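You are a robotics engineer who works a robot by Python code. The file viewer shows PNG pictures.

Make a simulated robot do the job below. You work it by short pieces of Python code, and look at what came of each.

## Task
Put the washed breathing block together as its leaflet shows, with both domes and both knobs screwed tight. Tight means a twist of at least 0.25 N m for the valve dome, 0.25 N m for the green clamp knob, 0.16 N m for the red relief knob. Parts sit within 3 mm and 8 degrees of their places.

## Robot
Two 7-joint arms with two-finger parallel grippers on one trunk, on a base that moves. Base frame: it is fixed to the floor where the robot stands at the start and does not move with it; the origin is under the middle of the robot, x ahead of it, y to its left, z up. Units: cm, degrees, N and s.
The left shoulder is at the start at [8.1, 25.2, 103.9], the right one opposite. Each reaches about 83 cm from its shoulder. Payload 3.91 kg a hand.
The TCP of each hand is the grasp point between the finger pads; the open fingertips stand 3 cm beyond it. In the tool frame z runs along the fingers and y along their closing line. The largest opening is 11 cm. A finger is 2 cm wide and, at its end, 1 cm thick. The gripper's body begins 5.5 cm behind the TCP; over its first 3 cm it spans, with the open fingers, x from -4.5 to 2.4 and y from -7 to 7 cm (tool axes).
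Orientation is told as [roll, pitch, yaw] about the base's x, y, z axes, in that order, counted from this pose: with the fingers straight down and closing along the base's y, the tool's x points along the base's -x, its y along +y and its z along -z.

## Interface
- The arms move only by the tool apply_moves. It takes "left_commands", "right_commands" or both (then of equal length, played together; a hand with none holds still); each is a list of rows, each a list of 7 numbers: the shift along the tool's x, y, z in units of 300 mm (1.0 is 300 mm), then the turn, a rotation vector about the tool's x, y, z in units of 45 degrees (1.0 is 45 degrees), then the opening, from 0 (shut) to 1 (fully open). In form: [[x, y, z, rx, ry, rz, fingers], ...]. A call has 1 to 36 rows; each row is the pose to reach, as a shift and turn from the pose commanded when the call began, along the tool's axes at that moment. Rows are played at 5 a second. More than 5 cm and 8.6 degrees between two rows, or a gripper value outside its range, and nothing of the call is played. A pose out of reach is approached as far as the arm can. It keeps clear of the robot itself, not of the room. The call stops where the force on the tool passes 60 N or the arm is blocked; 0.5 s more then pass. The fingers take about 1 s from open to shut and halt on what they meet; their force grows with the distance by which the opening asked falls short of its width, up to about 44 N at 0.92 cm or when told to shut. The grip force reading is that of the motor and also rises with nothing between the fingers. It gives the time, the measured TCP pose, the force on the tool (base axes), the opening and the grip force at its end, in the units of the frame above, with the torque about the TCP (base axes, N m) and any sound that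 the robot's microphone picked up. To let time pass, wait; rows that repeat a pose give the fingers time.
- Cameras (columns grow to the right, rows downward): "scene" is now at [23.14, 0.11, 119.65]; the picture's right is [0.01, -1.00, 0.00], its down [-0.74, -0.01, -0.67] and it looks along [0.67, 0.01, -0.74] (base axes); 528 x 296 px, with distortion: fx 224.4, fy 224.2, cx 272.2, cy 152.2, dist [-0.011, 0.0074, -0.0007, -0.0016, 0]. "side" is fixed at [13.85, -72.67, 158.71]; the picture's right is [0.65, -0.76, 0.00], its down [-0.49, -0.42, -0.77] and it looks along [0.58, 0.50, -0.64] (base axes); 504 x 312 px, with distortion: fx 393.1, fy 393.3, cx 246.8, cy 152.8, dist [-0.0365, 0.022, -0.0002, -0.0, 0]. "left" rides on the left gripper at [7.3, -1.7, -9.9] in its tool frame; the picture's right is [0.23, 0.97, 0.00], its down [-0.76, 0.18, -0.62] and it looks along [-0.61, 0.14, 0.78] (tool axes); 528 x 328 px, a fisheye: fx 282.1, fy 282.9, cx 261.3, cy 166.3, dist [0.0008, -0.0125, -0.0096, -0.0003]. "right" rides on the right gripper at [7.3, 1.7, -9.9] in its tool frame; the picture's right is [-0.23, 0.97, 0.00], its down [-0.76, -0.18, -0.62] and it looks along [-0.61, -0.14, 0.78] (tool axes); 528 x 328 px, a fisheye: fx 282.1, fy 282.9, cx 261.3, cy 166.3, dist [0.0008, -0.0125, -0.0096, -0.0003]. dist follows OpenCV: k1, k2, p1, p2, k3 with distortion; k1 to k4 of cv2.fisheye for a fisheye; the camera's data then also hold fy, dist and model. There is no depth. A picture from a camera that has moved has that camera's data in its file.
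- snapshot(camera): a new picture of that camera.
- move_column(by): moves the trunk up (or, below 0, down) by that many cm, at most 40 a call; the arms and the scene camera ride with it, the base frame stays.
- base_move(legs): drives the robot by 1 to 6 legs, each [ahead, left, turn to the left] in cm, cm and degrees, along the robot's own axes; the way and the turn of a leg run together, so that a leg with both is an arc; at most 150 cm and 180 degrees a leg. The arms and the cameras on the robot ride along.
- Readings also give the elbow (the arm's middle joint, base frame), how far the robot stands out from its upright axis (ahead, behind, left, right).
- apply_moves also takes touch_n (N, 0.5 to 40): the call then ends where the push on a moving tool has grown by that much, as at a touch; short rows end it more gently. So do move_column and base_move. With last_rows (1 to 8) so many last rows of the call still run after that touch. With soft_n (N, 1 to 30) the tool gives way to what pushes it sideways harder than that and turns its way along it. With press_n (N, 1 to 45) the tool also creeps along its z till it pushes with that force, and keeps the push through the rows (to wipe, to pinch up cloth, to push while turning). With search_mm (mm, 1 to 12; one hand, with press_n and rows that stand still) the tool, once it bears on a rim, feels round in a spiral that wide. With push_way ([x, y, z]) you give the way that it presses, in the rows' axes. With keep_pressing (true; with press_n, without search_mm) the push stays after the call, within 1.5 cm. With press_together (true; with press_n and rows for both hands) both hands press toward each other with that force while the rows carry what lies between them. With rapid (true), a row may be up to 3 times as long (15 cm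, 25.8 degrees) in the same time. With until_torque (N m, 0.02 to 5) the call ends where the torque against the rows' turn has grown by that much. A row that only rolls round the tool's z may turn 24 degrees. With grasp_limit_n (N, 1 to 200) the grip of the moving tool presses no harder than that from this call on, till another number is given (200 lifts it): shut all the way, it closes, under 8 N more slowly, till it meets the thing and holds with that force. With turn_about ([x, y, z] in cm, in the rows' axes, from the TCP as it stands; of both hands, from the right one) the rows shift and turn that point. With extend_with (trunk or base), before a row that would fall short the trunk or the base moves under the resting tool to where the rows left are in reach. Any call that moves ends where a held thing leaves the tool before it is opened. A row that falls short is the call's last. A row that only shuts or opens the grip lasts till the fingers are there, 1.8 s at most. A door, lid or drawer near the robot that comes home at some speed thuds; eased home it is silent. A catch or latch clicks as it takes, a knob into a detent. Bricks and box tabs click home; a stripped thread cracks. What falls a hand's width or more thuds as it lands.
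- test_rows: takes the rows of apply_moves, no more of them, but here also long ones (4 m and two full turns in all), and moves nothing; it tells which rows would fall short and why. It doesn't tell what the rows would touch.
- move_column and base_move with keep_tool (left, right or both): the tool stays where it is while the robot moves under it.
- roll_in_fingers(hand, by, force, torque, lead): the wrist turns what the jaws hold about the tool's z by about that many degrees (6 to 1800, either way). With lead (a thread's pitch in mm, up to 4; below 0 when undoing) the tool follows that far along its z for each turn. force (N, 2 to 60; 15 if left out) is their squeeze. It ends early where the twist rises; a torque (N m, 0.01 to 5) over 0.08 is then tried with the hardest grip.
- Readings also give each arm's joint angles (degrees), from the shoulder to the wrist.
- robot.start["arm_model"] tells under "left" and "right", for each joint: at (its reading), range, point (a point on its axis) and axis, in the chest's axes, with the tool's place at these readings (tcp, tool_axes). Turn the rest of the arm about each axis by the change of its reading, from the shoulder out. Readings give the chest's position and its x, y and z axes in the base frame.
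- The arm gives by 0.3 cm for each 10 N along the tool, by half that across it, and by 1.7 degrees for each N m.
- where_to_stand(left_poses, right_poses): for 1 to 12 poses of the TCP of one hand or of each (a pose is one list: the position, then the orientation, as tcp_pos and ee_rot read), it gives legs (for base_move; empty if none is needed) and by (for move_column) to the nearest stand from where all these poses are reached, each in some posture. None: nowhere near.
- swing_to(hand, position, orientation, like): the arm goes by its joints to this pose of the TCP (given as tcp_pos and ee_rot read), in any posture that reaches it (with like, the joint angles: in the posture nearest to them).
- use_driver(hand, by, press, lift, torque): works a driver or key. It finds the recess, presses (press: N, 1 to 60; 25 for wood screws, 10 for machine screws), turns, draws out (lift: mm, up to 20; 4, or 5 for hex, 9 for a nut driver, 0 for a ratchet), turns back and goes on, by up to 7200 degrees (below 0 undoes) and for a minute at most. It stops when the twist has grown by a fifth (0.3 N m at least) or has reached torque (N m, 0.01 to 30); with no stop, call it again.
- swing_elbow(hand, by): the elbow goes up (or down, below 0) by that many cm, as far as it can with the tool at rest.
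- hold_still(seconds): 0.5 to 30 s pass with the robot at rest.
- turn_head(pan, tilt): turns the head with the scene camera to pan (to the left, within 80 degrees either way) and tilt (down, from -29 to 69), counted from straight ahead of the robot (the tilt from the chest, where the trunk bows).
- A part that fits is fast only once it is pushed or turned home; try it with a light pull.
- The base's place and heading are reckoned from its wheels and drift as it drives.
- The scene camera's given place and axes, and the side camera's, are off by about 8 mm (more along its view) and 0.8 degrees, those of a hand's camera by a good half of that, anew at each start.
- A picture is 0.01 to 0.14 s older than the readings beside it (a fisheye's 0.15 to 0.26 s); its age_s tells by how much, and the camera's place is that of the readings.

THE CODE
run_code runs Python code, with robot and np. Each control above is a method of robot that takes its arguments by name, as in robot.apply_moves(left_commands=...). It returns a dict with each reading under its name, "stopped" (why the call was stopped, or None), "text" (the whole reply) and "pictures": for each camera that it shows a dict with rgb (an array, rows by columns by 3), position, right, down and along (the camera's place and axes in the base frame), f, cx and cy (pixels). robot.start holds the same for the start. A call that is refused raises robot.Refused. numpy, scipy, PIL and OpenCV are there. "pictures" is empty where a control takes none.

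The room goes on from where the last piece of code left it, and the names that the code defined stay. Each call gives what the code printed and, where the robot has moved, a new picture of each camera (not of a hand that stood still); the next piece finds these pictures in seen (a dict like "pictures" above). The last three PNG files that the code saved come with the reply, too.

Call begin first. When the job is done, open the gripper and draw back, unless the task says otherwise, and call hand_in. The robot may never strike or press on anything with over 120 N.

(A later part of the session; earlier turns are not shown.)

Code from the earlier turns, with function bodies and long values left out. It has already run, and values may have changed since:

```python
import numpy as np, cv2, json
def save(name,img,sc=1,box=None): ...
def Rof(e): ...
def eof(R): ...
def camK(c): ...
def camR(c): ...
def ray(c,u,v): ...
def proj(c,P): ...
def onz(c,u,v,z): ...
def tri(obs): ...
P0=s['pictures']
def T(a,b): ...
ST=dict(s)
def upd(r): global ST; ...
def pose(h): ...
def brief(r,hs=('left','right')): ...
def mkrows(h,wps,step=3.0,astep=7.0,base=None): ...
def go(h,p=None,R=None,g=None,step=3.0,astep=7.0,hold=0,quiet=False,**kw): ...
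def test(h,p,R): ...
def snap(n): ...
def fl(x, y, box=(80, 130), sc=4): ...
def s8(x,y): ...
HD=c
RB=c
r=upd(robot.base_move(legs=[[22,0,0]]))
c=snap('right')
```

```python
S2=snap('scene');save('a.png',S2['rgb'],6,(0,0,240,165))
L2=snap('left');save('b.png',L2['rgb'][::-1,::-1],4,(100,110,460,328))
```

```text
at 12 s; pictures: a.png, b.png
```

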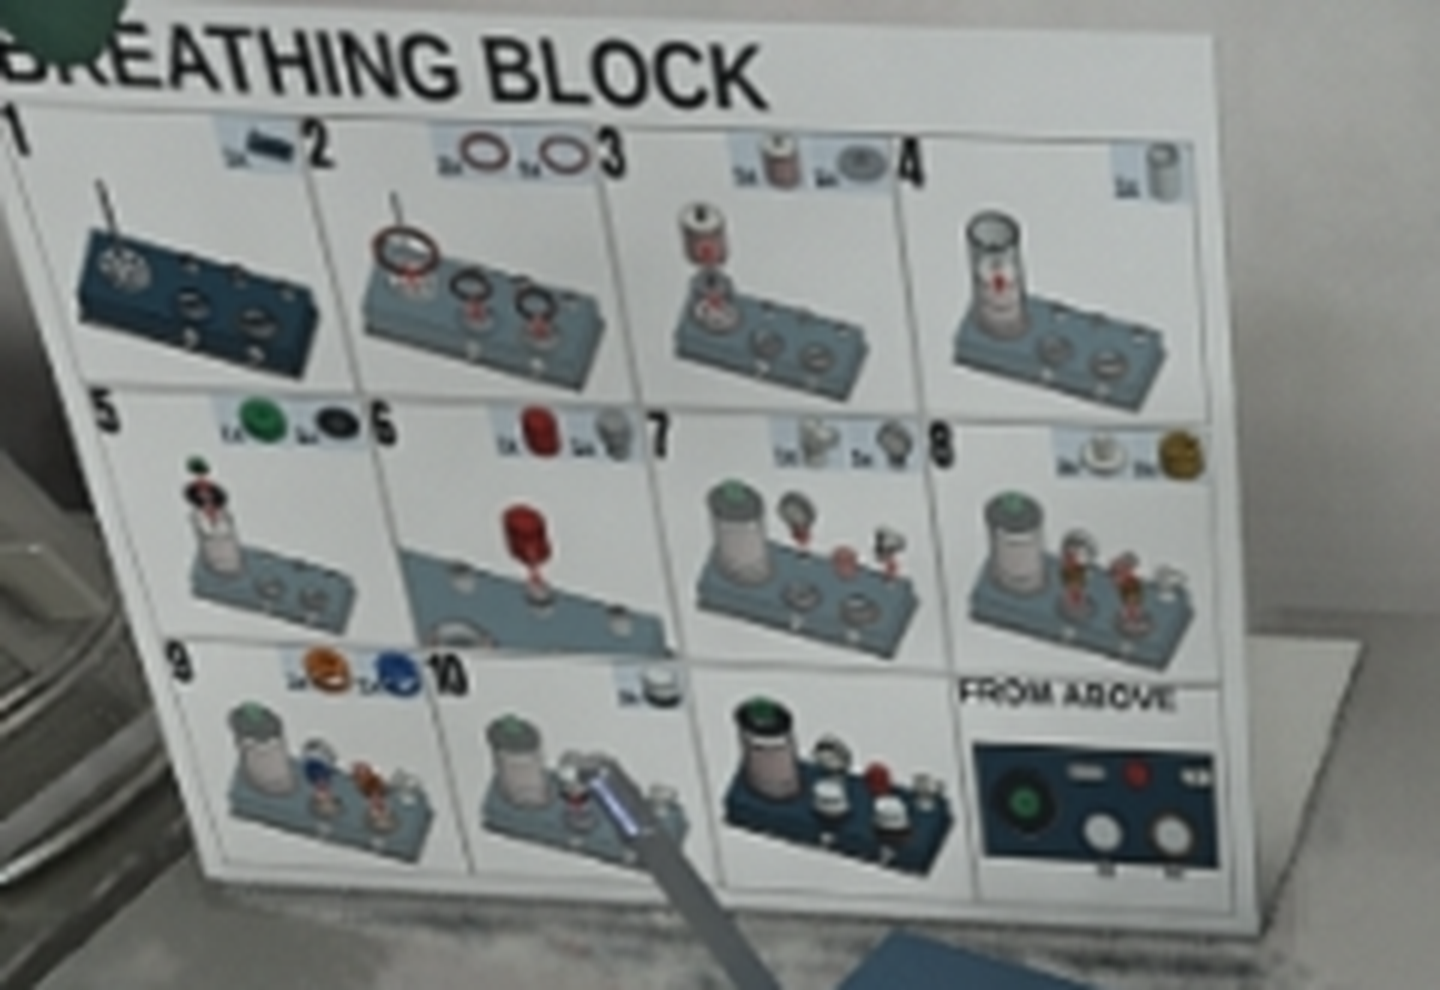

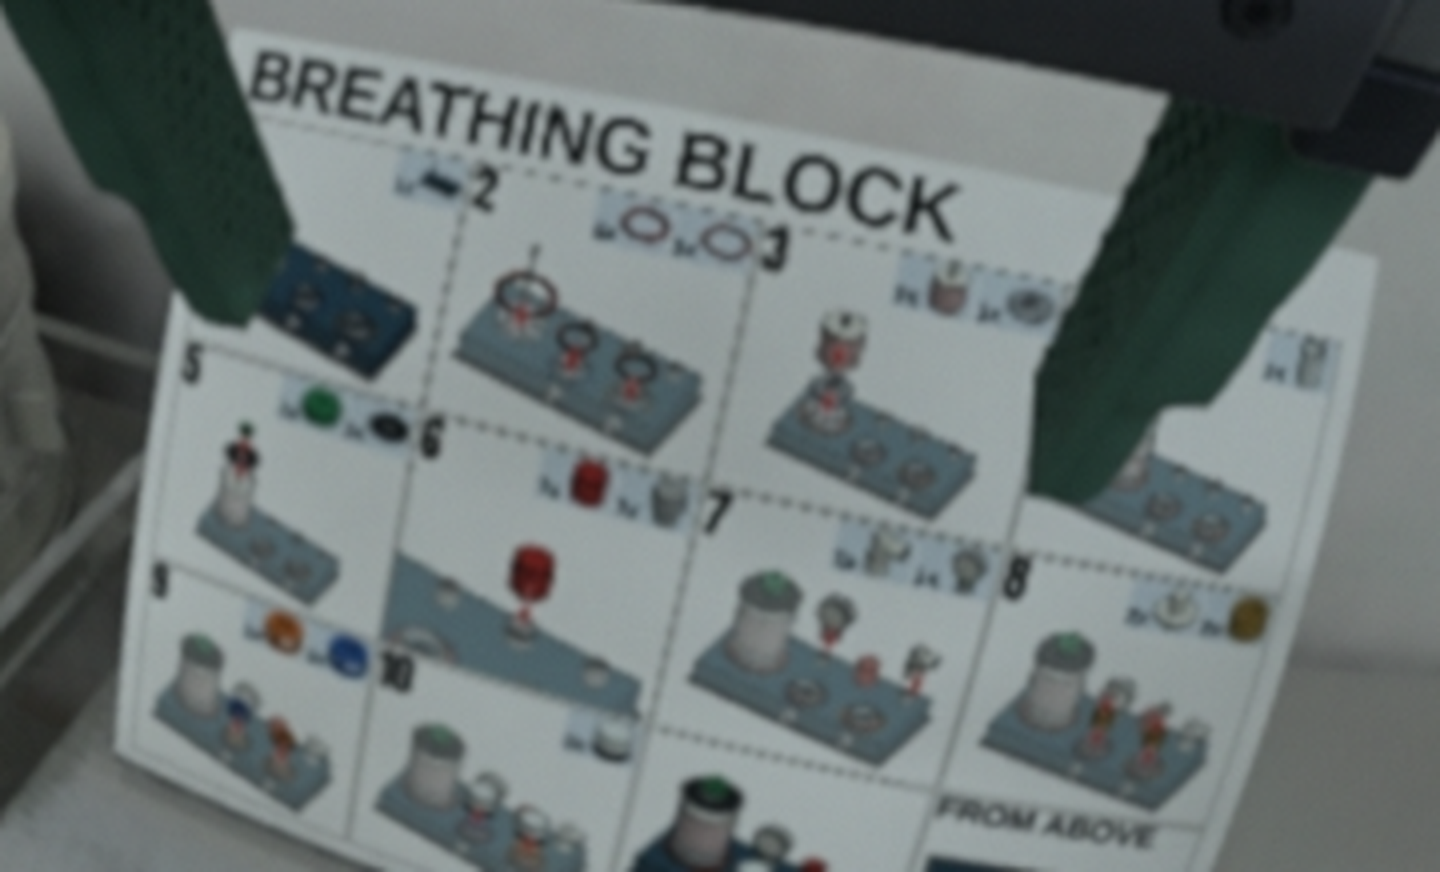

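```python
def s6(x,y): return (x+.5)/6-.5,(y+.5)/6-.5
f2=lambda x,y: fl(x,y,(100,110))
pts=[]
for a,b in [((1379,258),(1212,36)),((114,752),(206,877)),((423,413),(361,393)),((704,484),(642,405)),((1004,551),(927,417)),((377,649),(424,651)),((645,727),(686,662)),((938,790),(954,673)),((178,341),(85,385))]:
    P,e=tri([(L2,*f2(*a)),(S2,*s6(*b))]);print(P,e);pts.append(P)
print(tri([(S2,*s6(1212,36)),(P0['side'],621/3,119/3),(L2,*f2(1379,258))]))
print(tri([(S2,*s6(1259,933)),(P0['side'],537/3,378/3),(P0['scene'],683/3,283/3)]))
pts=np.array(pts);m=pts.mean(0);n=np.linalg.svd(pts-m)[2][2];n*=np.sign(n[2]);print(m,n,(pts-m)@n)
LM,LN=m,n
```

```text
[ 98.71  14.09 106.17] [0.69 0.69]
[84.27 56.96 81.25] [0.36 0.36]
[92.95 45.7  96.66] [0.67 0.67]
[93.16 36.02 96.13] [0.65 0.65]
[93.04 25.79 95.71] [0.66 0.66]
[88.59 46.07 88.81] [0.56 0.56]
[88.61 36.35 88.31] [0.52 0.52]
[88.34 26.04 88.05] [0.45 0.45]
[93.36 55.8  96.68] [0.72 0.72]
(array([ 96.82,  14.49, 106.52]), array([1.29, 0.82, 0.73]))
(array([80.19, 13.88, 82.12]), array([0.5 , 0.63, 0.16]))
[91.23 38.09 93.09] [-0.87 -0.01  0.5 ] [ 0.14  0.05  0.24 -0.15 -0.21  0.12 -0.1   0.06 -0.16]
at 12 s; pictures: none, as the robot has not moved
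```

```python
def persp(c,target,up=(0,0,1),half=10,size=1100,aspect=1.0):
    o=np.array(c['position']);d=np.array(target)-o;D=np.linalg.norm(d);d/=D
    rt=np.cross(d,up);rt/=np.linalg.norm(rt);dn=np.cross(d,rt)
    W=size;H=int(size*aspect)
    xs=(np.arange(W)-W/2+.5)/W*2*half;ys=(np.arange(H)-H/2+.5)/W*2*half
    X,Y=np.meshgrid(xs,ys);P=np.array(target)+X[...,None]*rt+Y[...,None]*dn
    uv=proj(c,P.reshape(-1,3)).reshape(H,W,2).astype(np.float32)
    return cv2.remap(c['rgb'],uv[...,0],uv[...,1],cv2.INTER_CUBIC)
def enh(im,sig=5,k=0.8,gain=1.25):
    im=im.astype(np.float32);b=cv2.GaussianBlur(im,(0,0),sig);return np.clip((im+k*(im-b))*gain,0,255).astype(np.uint8)
def avgsnap(n,k=4):
    cs=[snap(n) for i in range(k)];c=dict(cs[-1]);c['rgb']=np.mean([x['rgb'] for x in cs],0).round().astype(np.uint8);return c
go('left',[80,40,110],[0,-35,0])
go('left',[87.5,40,103],[0,-35,0],step=2)
A1=avgsnap('left');save('a.png',enh(persp(A1,[93,39,97],half=12,size=1400,aspect=.75)))
go('left',[87.5,27,103],[0,-35,0],step=2)
A2=avgsnap('left');save('b.png',enh(persp(A2,[93,26,97],half=12,size=1400,aspect=.75)))
```

```text
left pos [79.99, 40.06, 109.94] rot [-0.1, -35.1, -0.1] F [0.4, -0.2, -0.2] T [-0.03, 0.01, -0.01] w 11.02 gf 0.0 q [143.3, 66.1, -76.4, 99.9, -96.1, 90.4, -147.1]
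t 13.0 stopped None ["left joints allow a turn about the tool's z of: [20.0, -320.0]"]
left pos [87.44, 40.14, 103.06] rot [-0.1, -34.9, -0.1] F [0.0, -0.5, 0.2] T [0.0, 0.01, -0.02] w 11.02 gf 0.0 q [136.1, 60.0, -81.6, 89.4, -101.1, 78.5, -150.4]
t 14.6 stopped None ["left joints allow a turn about the tool's z of: [20.0, -320.0]"]
left pos [87.57, 26.93, 102.49] rot [0.2, -35.0, 0.0] F [0.5, -0.3, 0.4] T [-0.02, -0.01, 0.01] w 11.02 gf 0.1 q [135.2, 47.8, -82.3, 96.4, -106.6, 82.2, -131.4]
t 16.6 stopped None ["left joints allow a turn about the tool's z of: [40.0, -320.0]"]
at 17 s; pictures: scene, left, side, a.png, b.png
```

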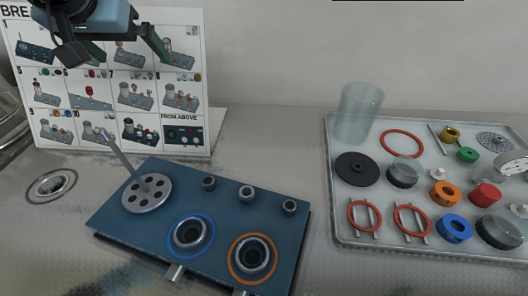

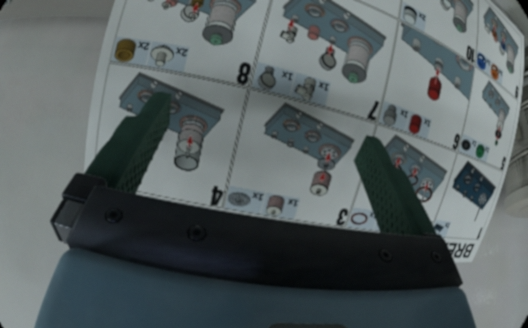

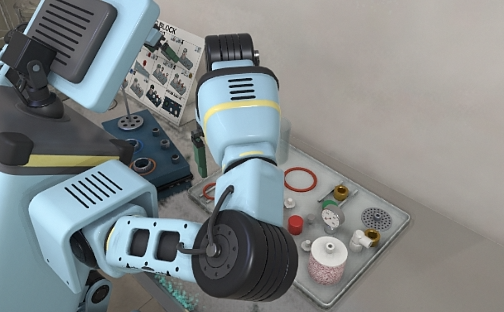

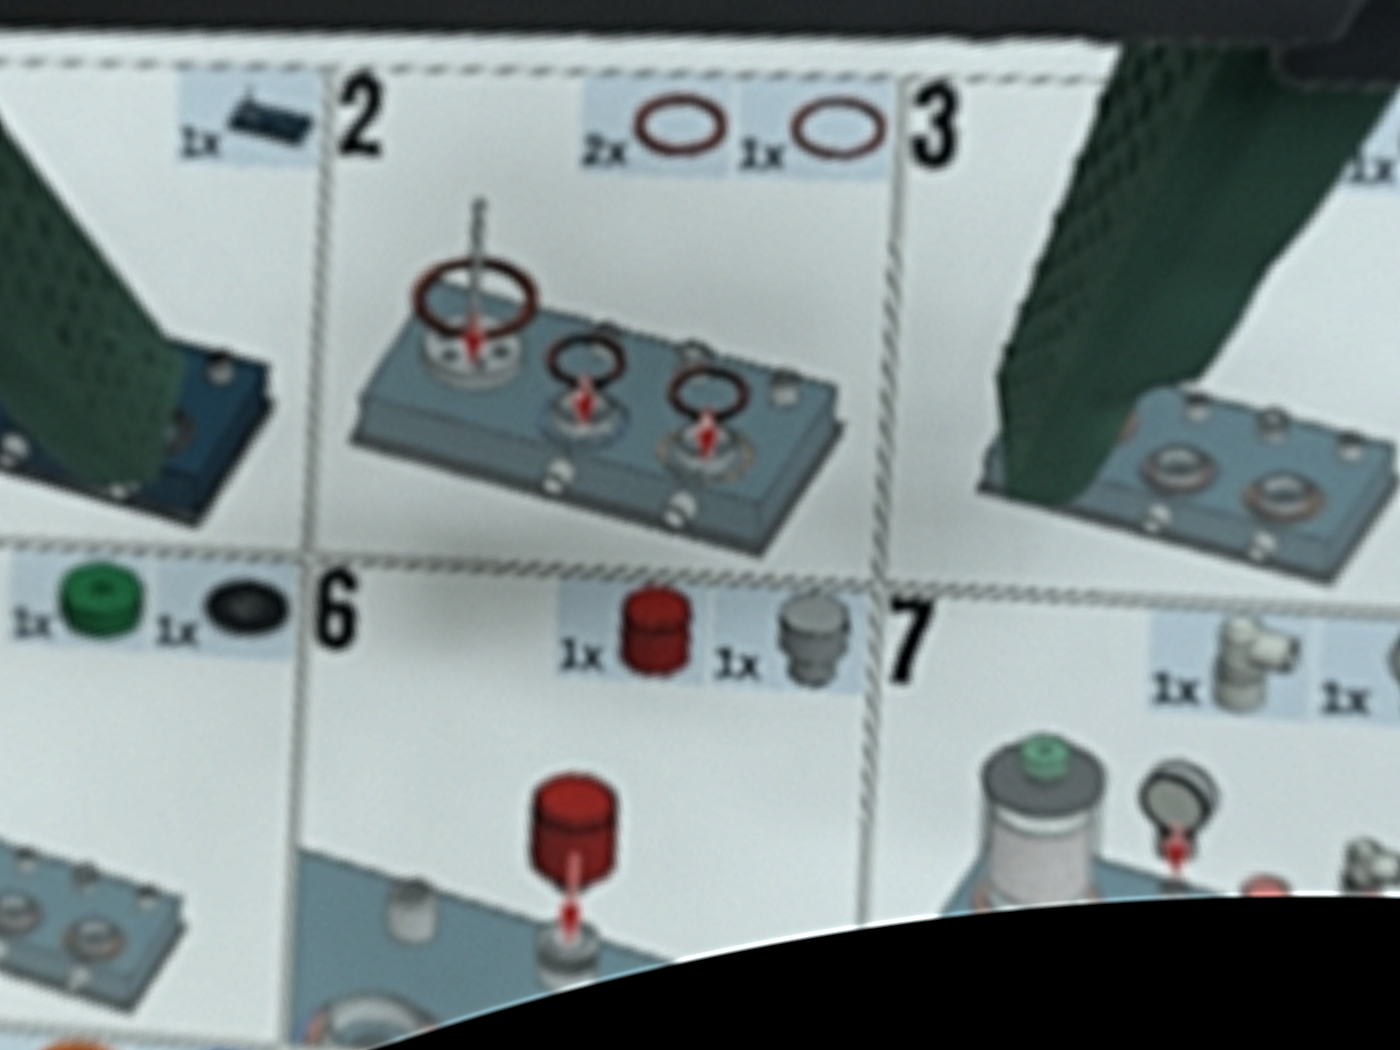

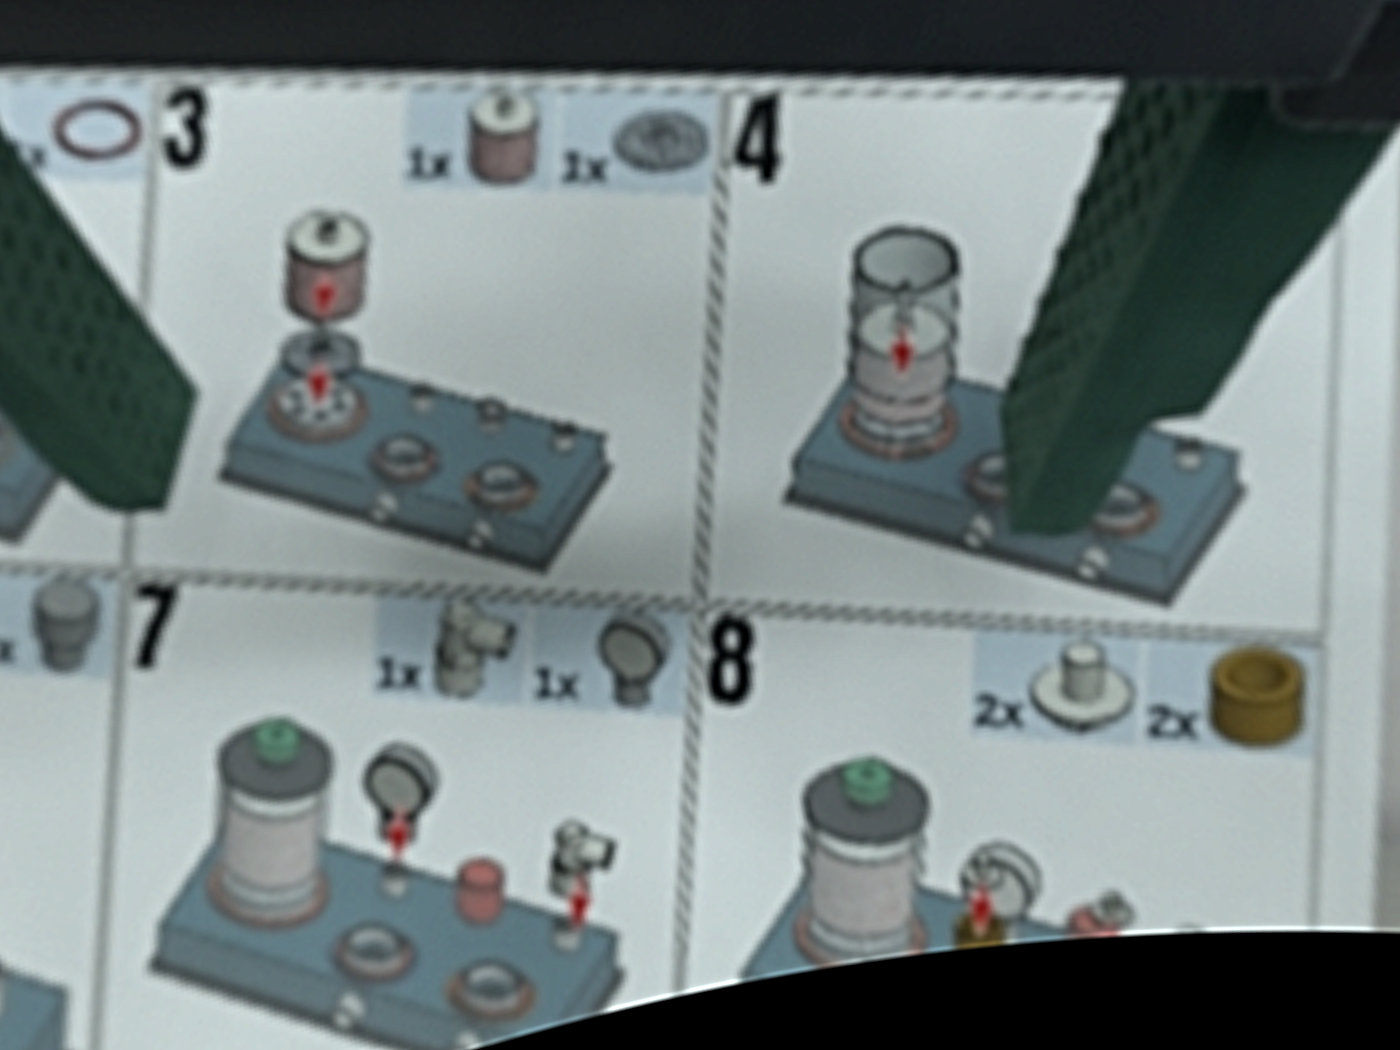

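```python
go('left',[85,25,98],[0,-15,0],step=2)
A3=avgsnap('left');save('a.png',enh(persp(A3,[88.5,25.5,88],half=12,size=1400,aspect=.75)))
go('left',[85,45,98],[0,-15,0],step=2)
A4=avgsnap('left');save('b.png',enh(persp(A4,[88.5,45.5,88],half=12,size=1400,aspect=.75)))
```

```text
left pos [84.89, 24.72, 98.32] rot [0.0, -15.1, 0.2] F [0.2, 0.4, 0.6] T [-0.05, 0.01, -0.03] w 11.02 gf 0.1 q [133.5, 41.7, -83.2, 88.9, -93.9, 93.3, -133.2]
t 17.6 stopped None ["left joints allow a turn about the tool's z of: [30.0, -300.0]"]
left pos [84.95, 45.2, 98.05] rot [-0.1, -15.2, 0.1] F [-0.3, 0.2, 0.3] T [0.01, -0.01, -0.01] w 11.02 gf 0.0 q [133.0, 58.4, -82.6, 76.7, -93.4, 91.8, -162.1]
t 20.3 stopped None ["left joints allow a turn about the tool's z of: [10.0, -330.0]"]
at 20 s; pictures: scene, left, side, a.png, b.png
```

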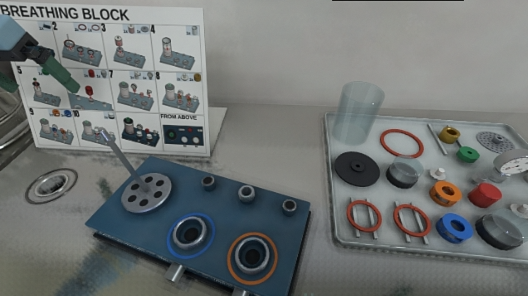

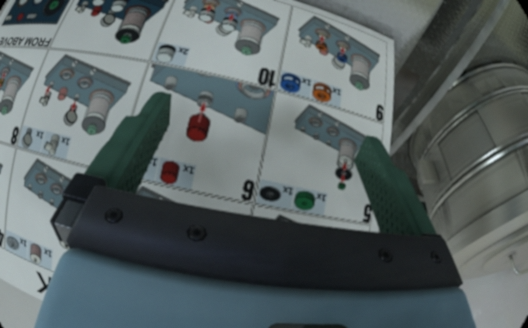

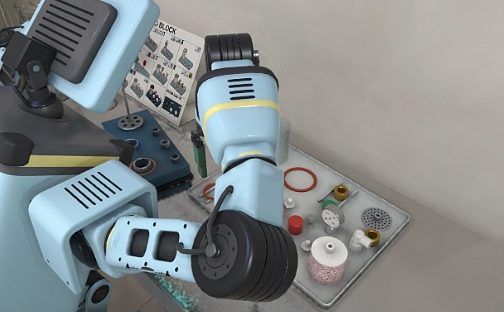

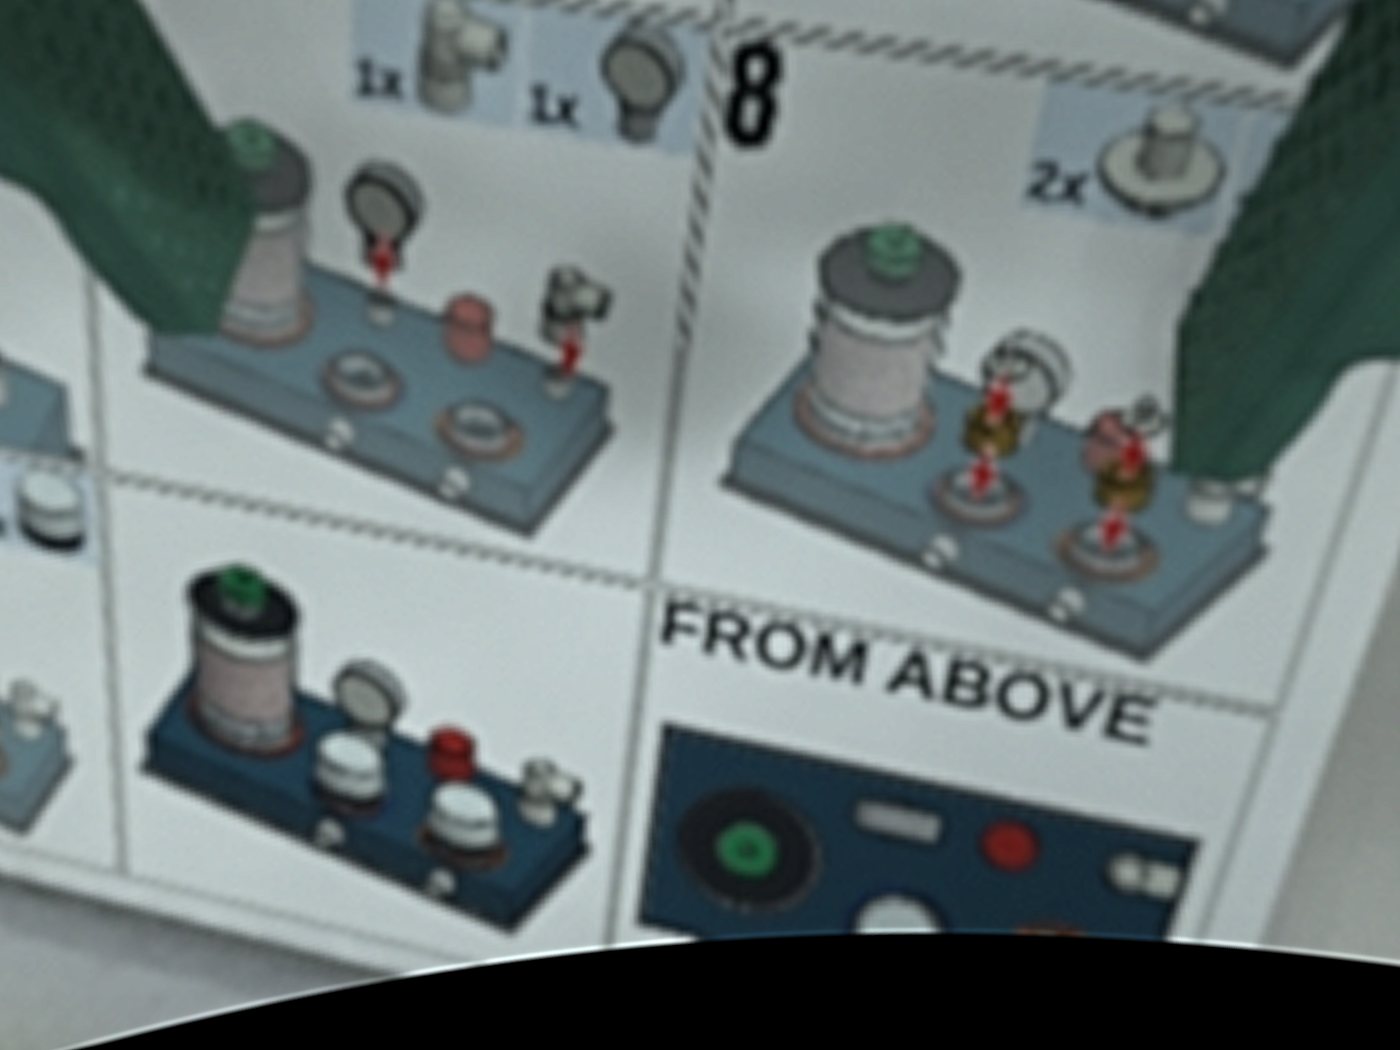

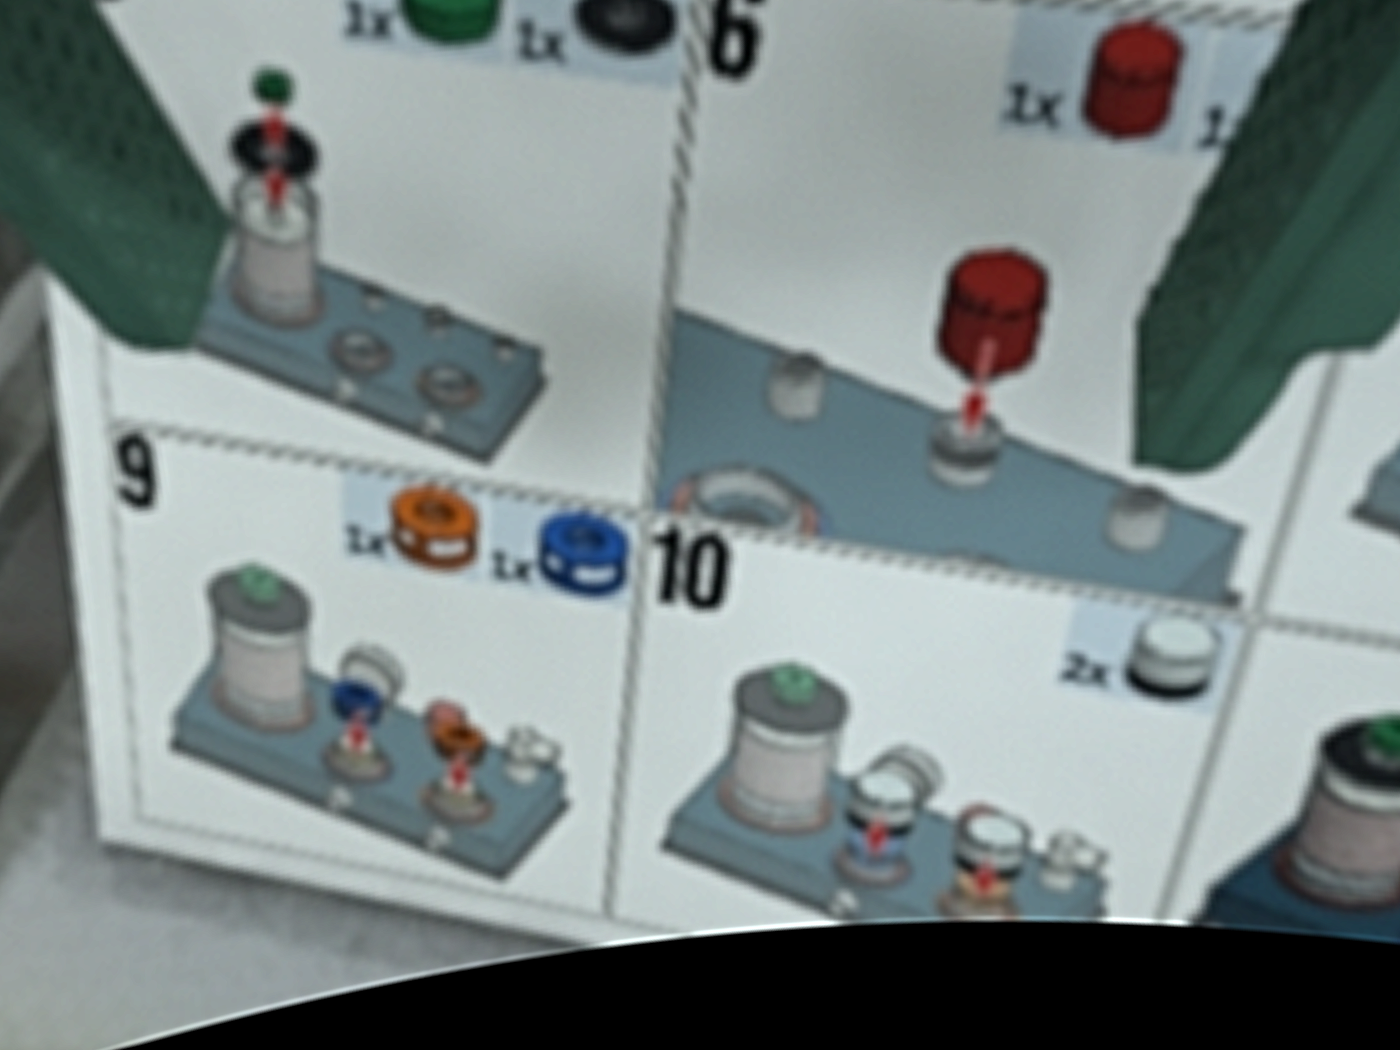

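```python
go('left',[76,45,110],[0,-15,0])
go('left',[58,48,108],[0,0,-20])
go('right',[62,-30,104],[0,0,0])
def camtool(c,h):
    p,R=pose(h);return R.T@(np.array(c['position'])-p),R.T@camR(c)
for i in range(3):
    r=upd(robot.hold_still(seconds=0.5));c=snap('right')
    print(r['right_tcp_pos'],r['right_ee_rot'],c['position'],camtool(c,'right')[0],np.round(camtool(c,'right')[1].T.ravel(),4).tolist())
for i in range(4):
    r=go('right',[62+i*.5,-30,104],[0,0,0],quiet=True);c=snap('right')
    print(r['right_tcp_pos'],r['right_ee_rot'],c['position'],camtool(c,'right')[0],np.round(camtool(c,'right')[1].T.ravel(),4).tolist())
```

```text
left pos [76.17, 44.91, 109.98] rot [0.1, -14.8, 0.1] F [0.1, 0.1, -0.9] T [0.01, 0.03, 0.01] w 11.02 gf 0.0 q [144.7, 63.8, -75.6, 86.6, -88.3, 110.3, -156.5]
t 21.7 stopped None ["left joints allow a turn about the tool's z of: [10.0, -330.0]"]
left pos [65.46, 46.71, 108.82] rot [0.6, -6.3, -12.0] F [0.5, 0.1, 0.3] T [-0.01, 0.01, 0.02] w 11.02 gf 0.0 q [168.6, 76.4, -99.1, 100.5, -74.4, 115.8, -164.8]
t 23.1 stopped None ['left hand out of reach, approached as far as the arm can: row 5 (row 5: joint 1, 6 at its end (1 is at the shoulder); short by 2.4 cm and 3.0 degrees)', "left joints allow a turn about the tool's z of: [0.0, -330.0]"]
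right pos [62.04, -29.82, 103.87] rot [-0.2, 0.1, -0.2] F [-0.6, 0.4, 0.5] T [0.01, 0.04, 0.02] w 11.0 gf 0.1 q [22.0, 129.7, 32.7, 122.0, 131.2, -82.6, 45.2]
t 25.6 stopped None ["right joints allow a turn about the tool's z of: [140.0, -230.0]"]
[62.05, -29.86, 103.84] [-0.1, 0.0, -0.1] [ 54.73 -28.16 113.78] [ 7.32  1.67 -9.94] [-0.227, 0.9739, 0.0023, -0.7627, -0.1764, -0.6223, -0.6057, -0.143, 0.7828]
[62.05, -29.86, 103.85] [-0.1, 0.0, 0.1] [ 54.72 -28.17 113.78] [ 7.33  1.69 -9.93] [-0.23, 0.9732, 0.0022, -0.7621, -0.1787, -0.6223, -0.6052, -0.1448, 0.7828]
[62.05, -29.86, 103.85] [-0.1, 0.0, 0.1] [ 54.72 -28.17 113.78] [ 7.33  1.69 -9.93] [-0.23, 0.9732, 0.0021, -0.7621, -0.1788, -0.6224, -0.6052, -0.1447, 0.7828]
[61.95, -30.08, 104.15] [-0.1, 0.0, 0.1] [ 54.63 -28.45 114.  ] [ 7.32  1.63 -9.85] [-0.2299, 0.9732, 0.0011, -0.7622, -0.1794, -0.6219, -0.605, -0.1438, 0.7831]
[62.34, -30.13, 103.95] [-0.1, 0.0, 0.1] [ 55.   -28.51 113.86] [ 7.34  1.62 -9.91] [-0.2287, 0.9735, -0.0011, -0.7619, -0.1797, -0.6223, -0.606, -0.1415, 0.7828]
[63.12, -29.95, 103.96] [0.4, 0.0, -0.4] [ 55.72 -28.22 113.92] [ 7.41  1.75 -9.95] [-0.23, 0.9731, 0.0022, -0.7616, -0.1786, -0.623, -0.6059, -0.1449, 0.7823]
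[63.5, -29.99, 104.12] [-0.1, 0.0, -0.2] [ 56.1  -28.34 113.98] [ 7.41  1.61 -9.86] [-0.2245, 0.9745, 0.0004, -0.7623, -0.1752, -0.6231, -0.6071, -0.1402, 0.7821]
at 29 s; pictures: scene, right, left, side
```

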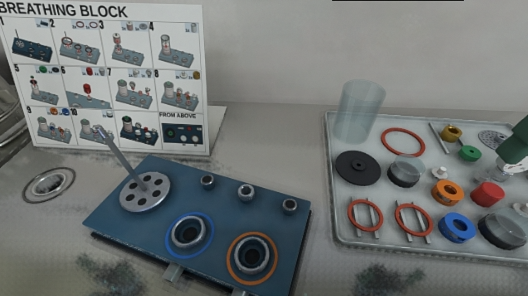

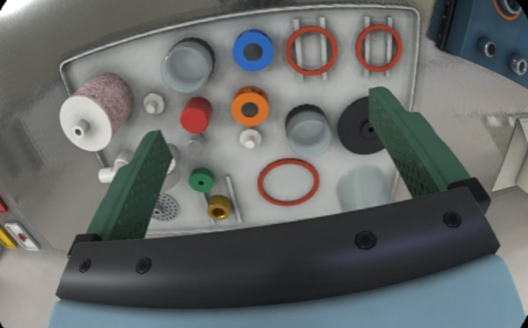

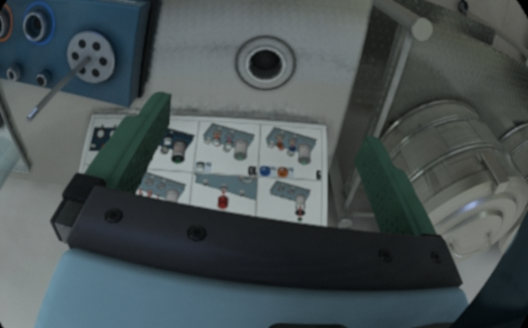

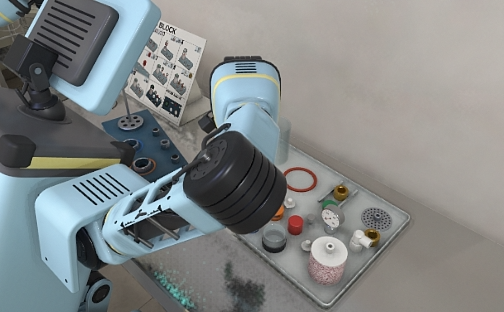

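```python
MS={'left':[],'right':[]}
def logmount(h,c):
    t,M=camtool(c,h);MS[h].append((t,M))
V=[]
def view(p,e,h='right',k=2,**kw):
    r=go(h,p,e,quiet=True,hold=1,**kw)
    c=avgsnap(h,k);logmount(h,c);V.append(c)
    print(len(V)-1,r[h+'_tcp_pos'],r[h+'_ee_rot'],r[h+'_joint angles'],r['stopped'],[l for l in r['text'].split('\n') if 'reach' in l])
    return c
for p,e in [([66,-24,100],[0,0,0]),([66,-40,100],[0,0,0]),([78,-46,100],[0,0,0]),([78,-32,101],[0,0,0])]:
    view(p,e)
def mosaic(cs,name,sc=1.5,n=2):
    ims=[cv2.resize(c['rgb'][::-1,::-1][98:],None,fx=sc,fy=sc,interpolation=cv2.INTER_CUBIC) for c in cs]
    while len(ims)%n: ims.append(ims[0]*0)
    save(name,np.vstack([np.hstack(ims[i:i+n]) for i in range(0,len(ims),n)]))
mosaic(V[0:2],'a.png',2.8,1);mosaic(V[2:4],'b.png',2.8,1)
```

```text
0 [66.19, -23.86, 99.91] [-0.1, 0.0, -0.1] [4.1, 137.0, 44.0, 118.7, 127.2, -75.4, 53.1] None []
1 [66.07, -40.05, 99.87] [0.0, 0.0, 0.5] [13.5, 113.9, 33.3, 112.9, 115.0, -91.1, 33.7] None []
2 [77.9, -46.0, 100.06] [0.1, -0.2, 0.0] [-5.3, 127.9, 36.8, 80.1, 119.7, -86.7, 13.2] None []
3 [78.1, -32.0, 101.21] [-0.2, 0.2, 0.0] [-8.5, 137.9, 45.7, 89.5, 123.6, -84.0, 31.9] None []
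at 35 s; pictures: scene, right, side, a.png, b.png
```

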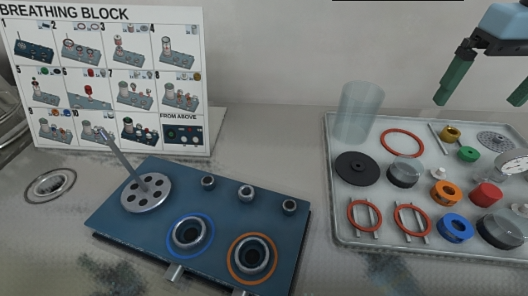

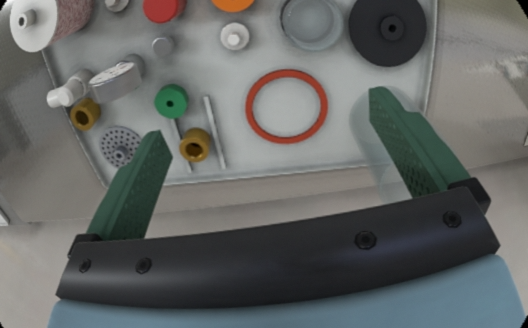

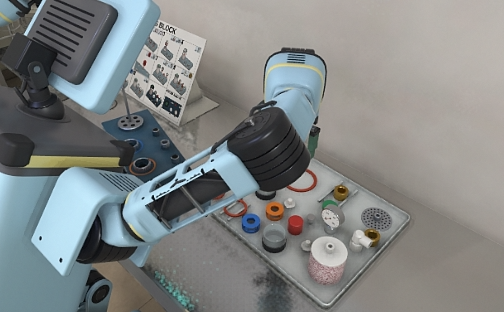

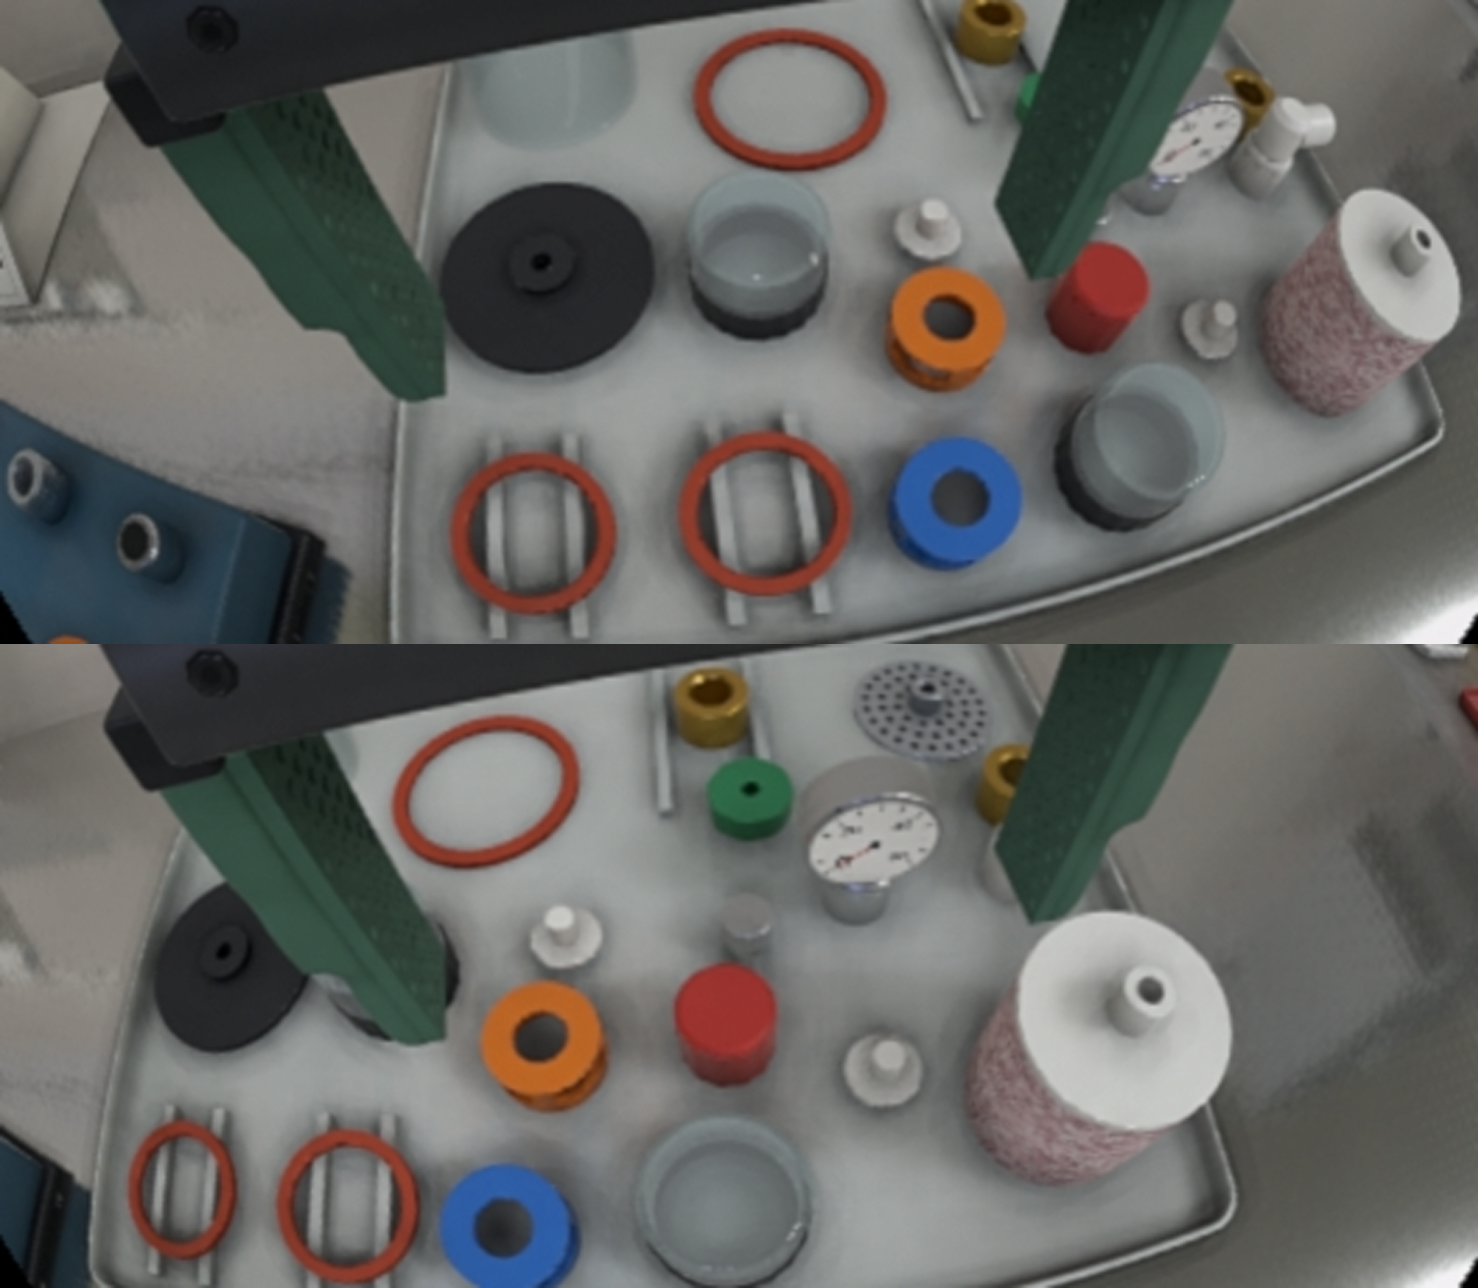

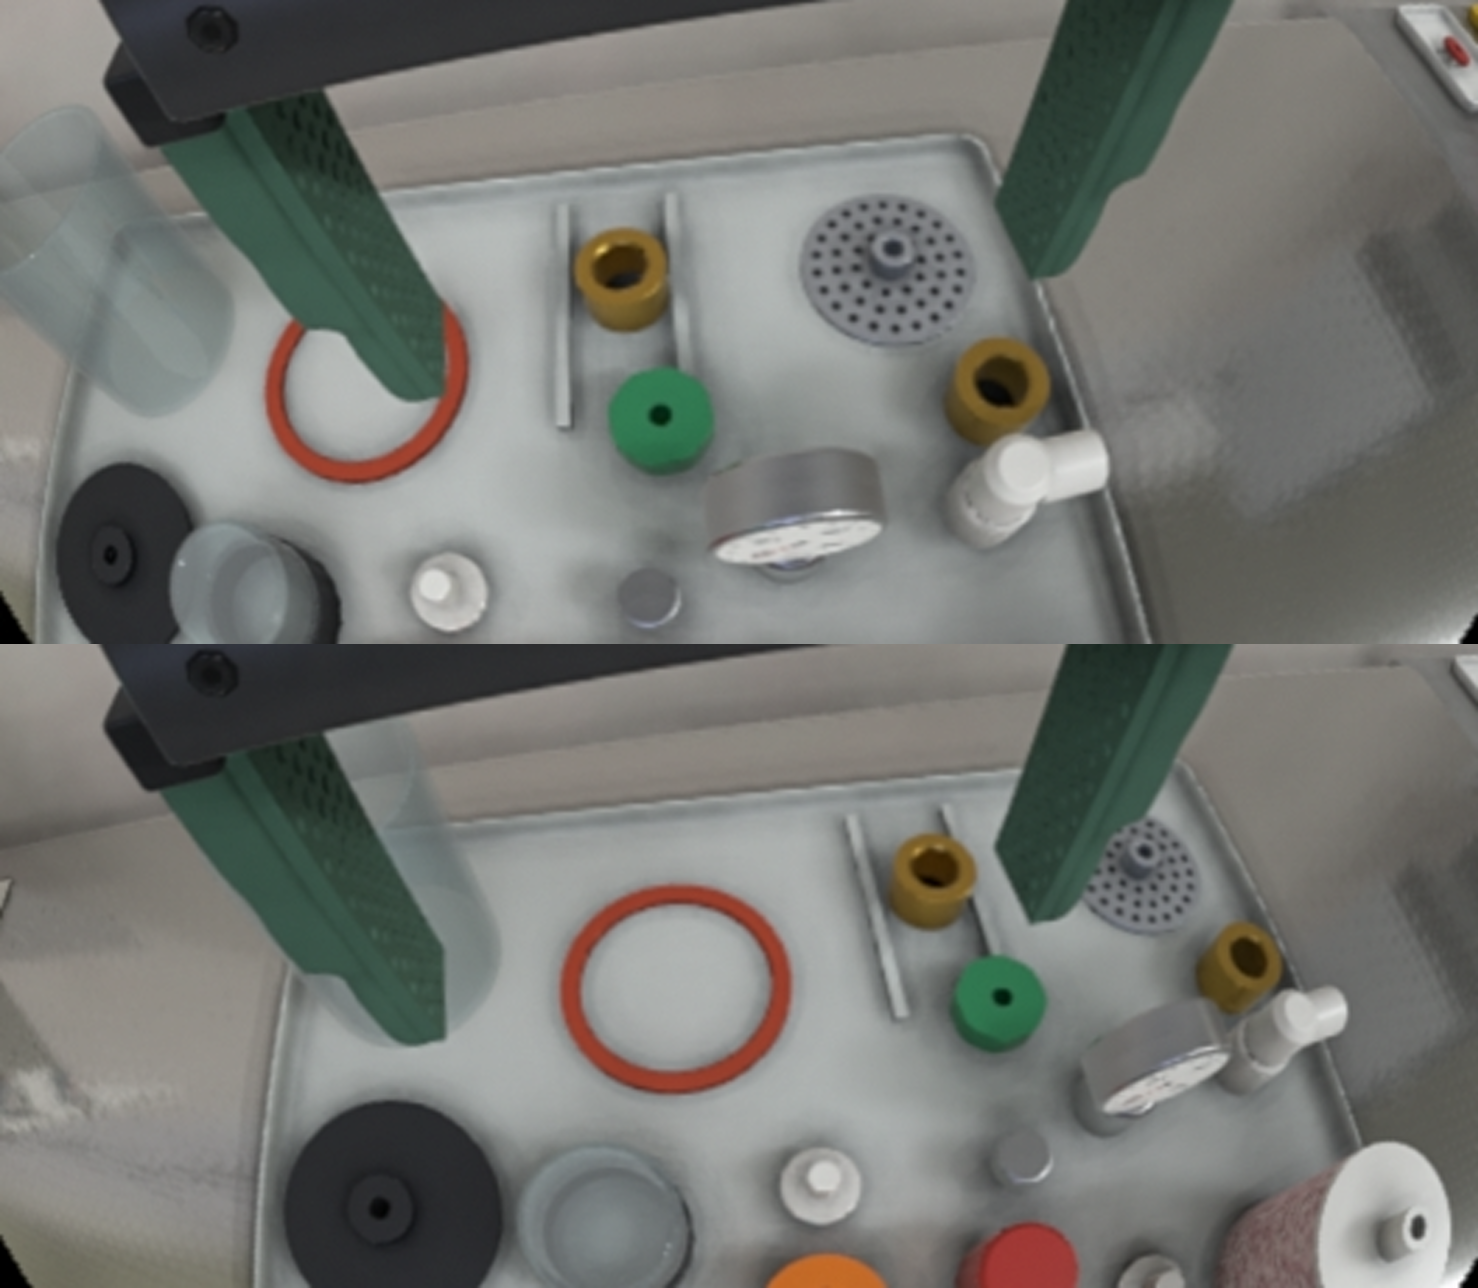

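```python
for p,e in [([68,-30,97],[0,0,0]),([66,-32,96],[0,0,45]),([66,-34,96],[0,0,90]),([68,-34,96],[-20,0,60]),([70,-30,98],[0,15,0]),([64,-30,94],[0,-25,0]),([66,-27,96],[0,0,-45]),([66,-26,96],[0,0,-85]),([66,-26,96],[15,0,-40])]:
    t=test('right',p,e)
    if 'every row' in t: view(p,e)
    else: print('skip',p,e,t)
mosaic(V[4:],'a.png',1.4,2)
```

```text
4 [67.81, -30.0, 96.81] [-0.1, 0.1, 0.0] [0.1, 127.0, 42.3, 117.4, 118.1, -78.7, 47.9] None []
5 [66.09, -32.06, 96.05] [0.0, -0.1, 45.1] [-1.0, 119.6, 44.8, 120.8, 113.8, -82.9, 3.5] None []
6 [66.03, -33.99, 96.07] [0.0, -0.3, 89.8] [-3.3, 114.9, 48.5, 119.9, 111.4, -87.2, -43.1] None []
7 [67.84, -34.04, 96.09] [-20.4, 0.0, 60.2] [1.1, 116.4, 44.6, 129.9, 92.0, -81.4, -2.0] None []
8 [70.21, -30.03, 97.86] [-0.1, 15.2, -0.1] [-9.2, 134.7, 46.4, 100.5, 129.5, -91.2, 39.3] None []
9 [63.85, -29.82, 93.82] [0.1, -24.9, -0.2] [8.4, 110.9, 37.4, 143.8, 86.0, -70.8, 69.3] None []
10 [66.01, -26.98, 96.09] [0.3, -0.1, -44.9] [0.6, 129.4, 42.7, 122.5, 118.8, -75.0, 98.6] None []
11 [65.74, -26.15, 95.96] [-0.4, 0.1, -85.2] [4.2, 134.5, 37.5, 122.4, 122.9, -70.3, 137.2] None []
12 [66.25, -25.89, 96.08] [15.2, -0.2, -39.7] [3.1, 120.7, 42.1, 128.2, 113.7, -64.6, 94.6] None []
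at 52 s; pictures: scene, right, side, a.png
```

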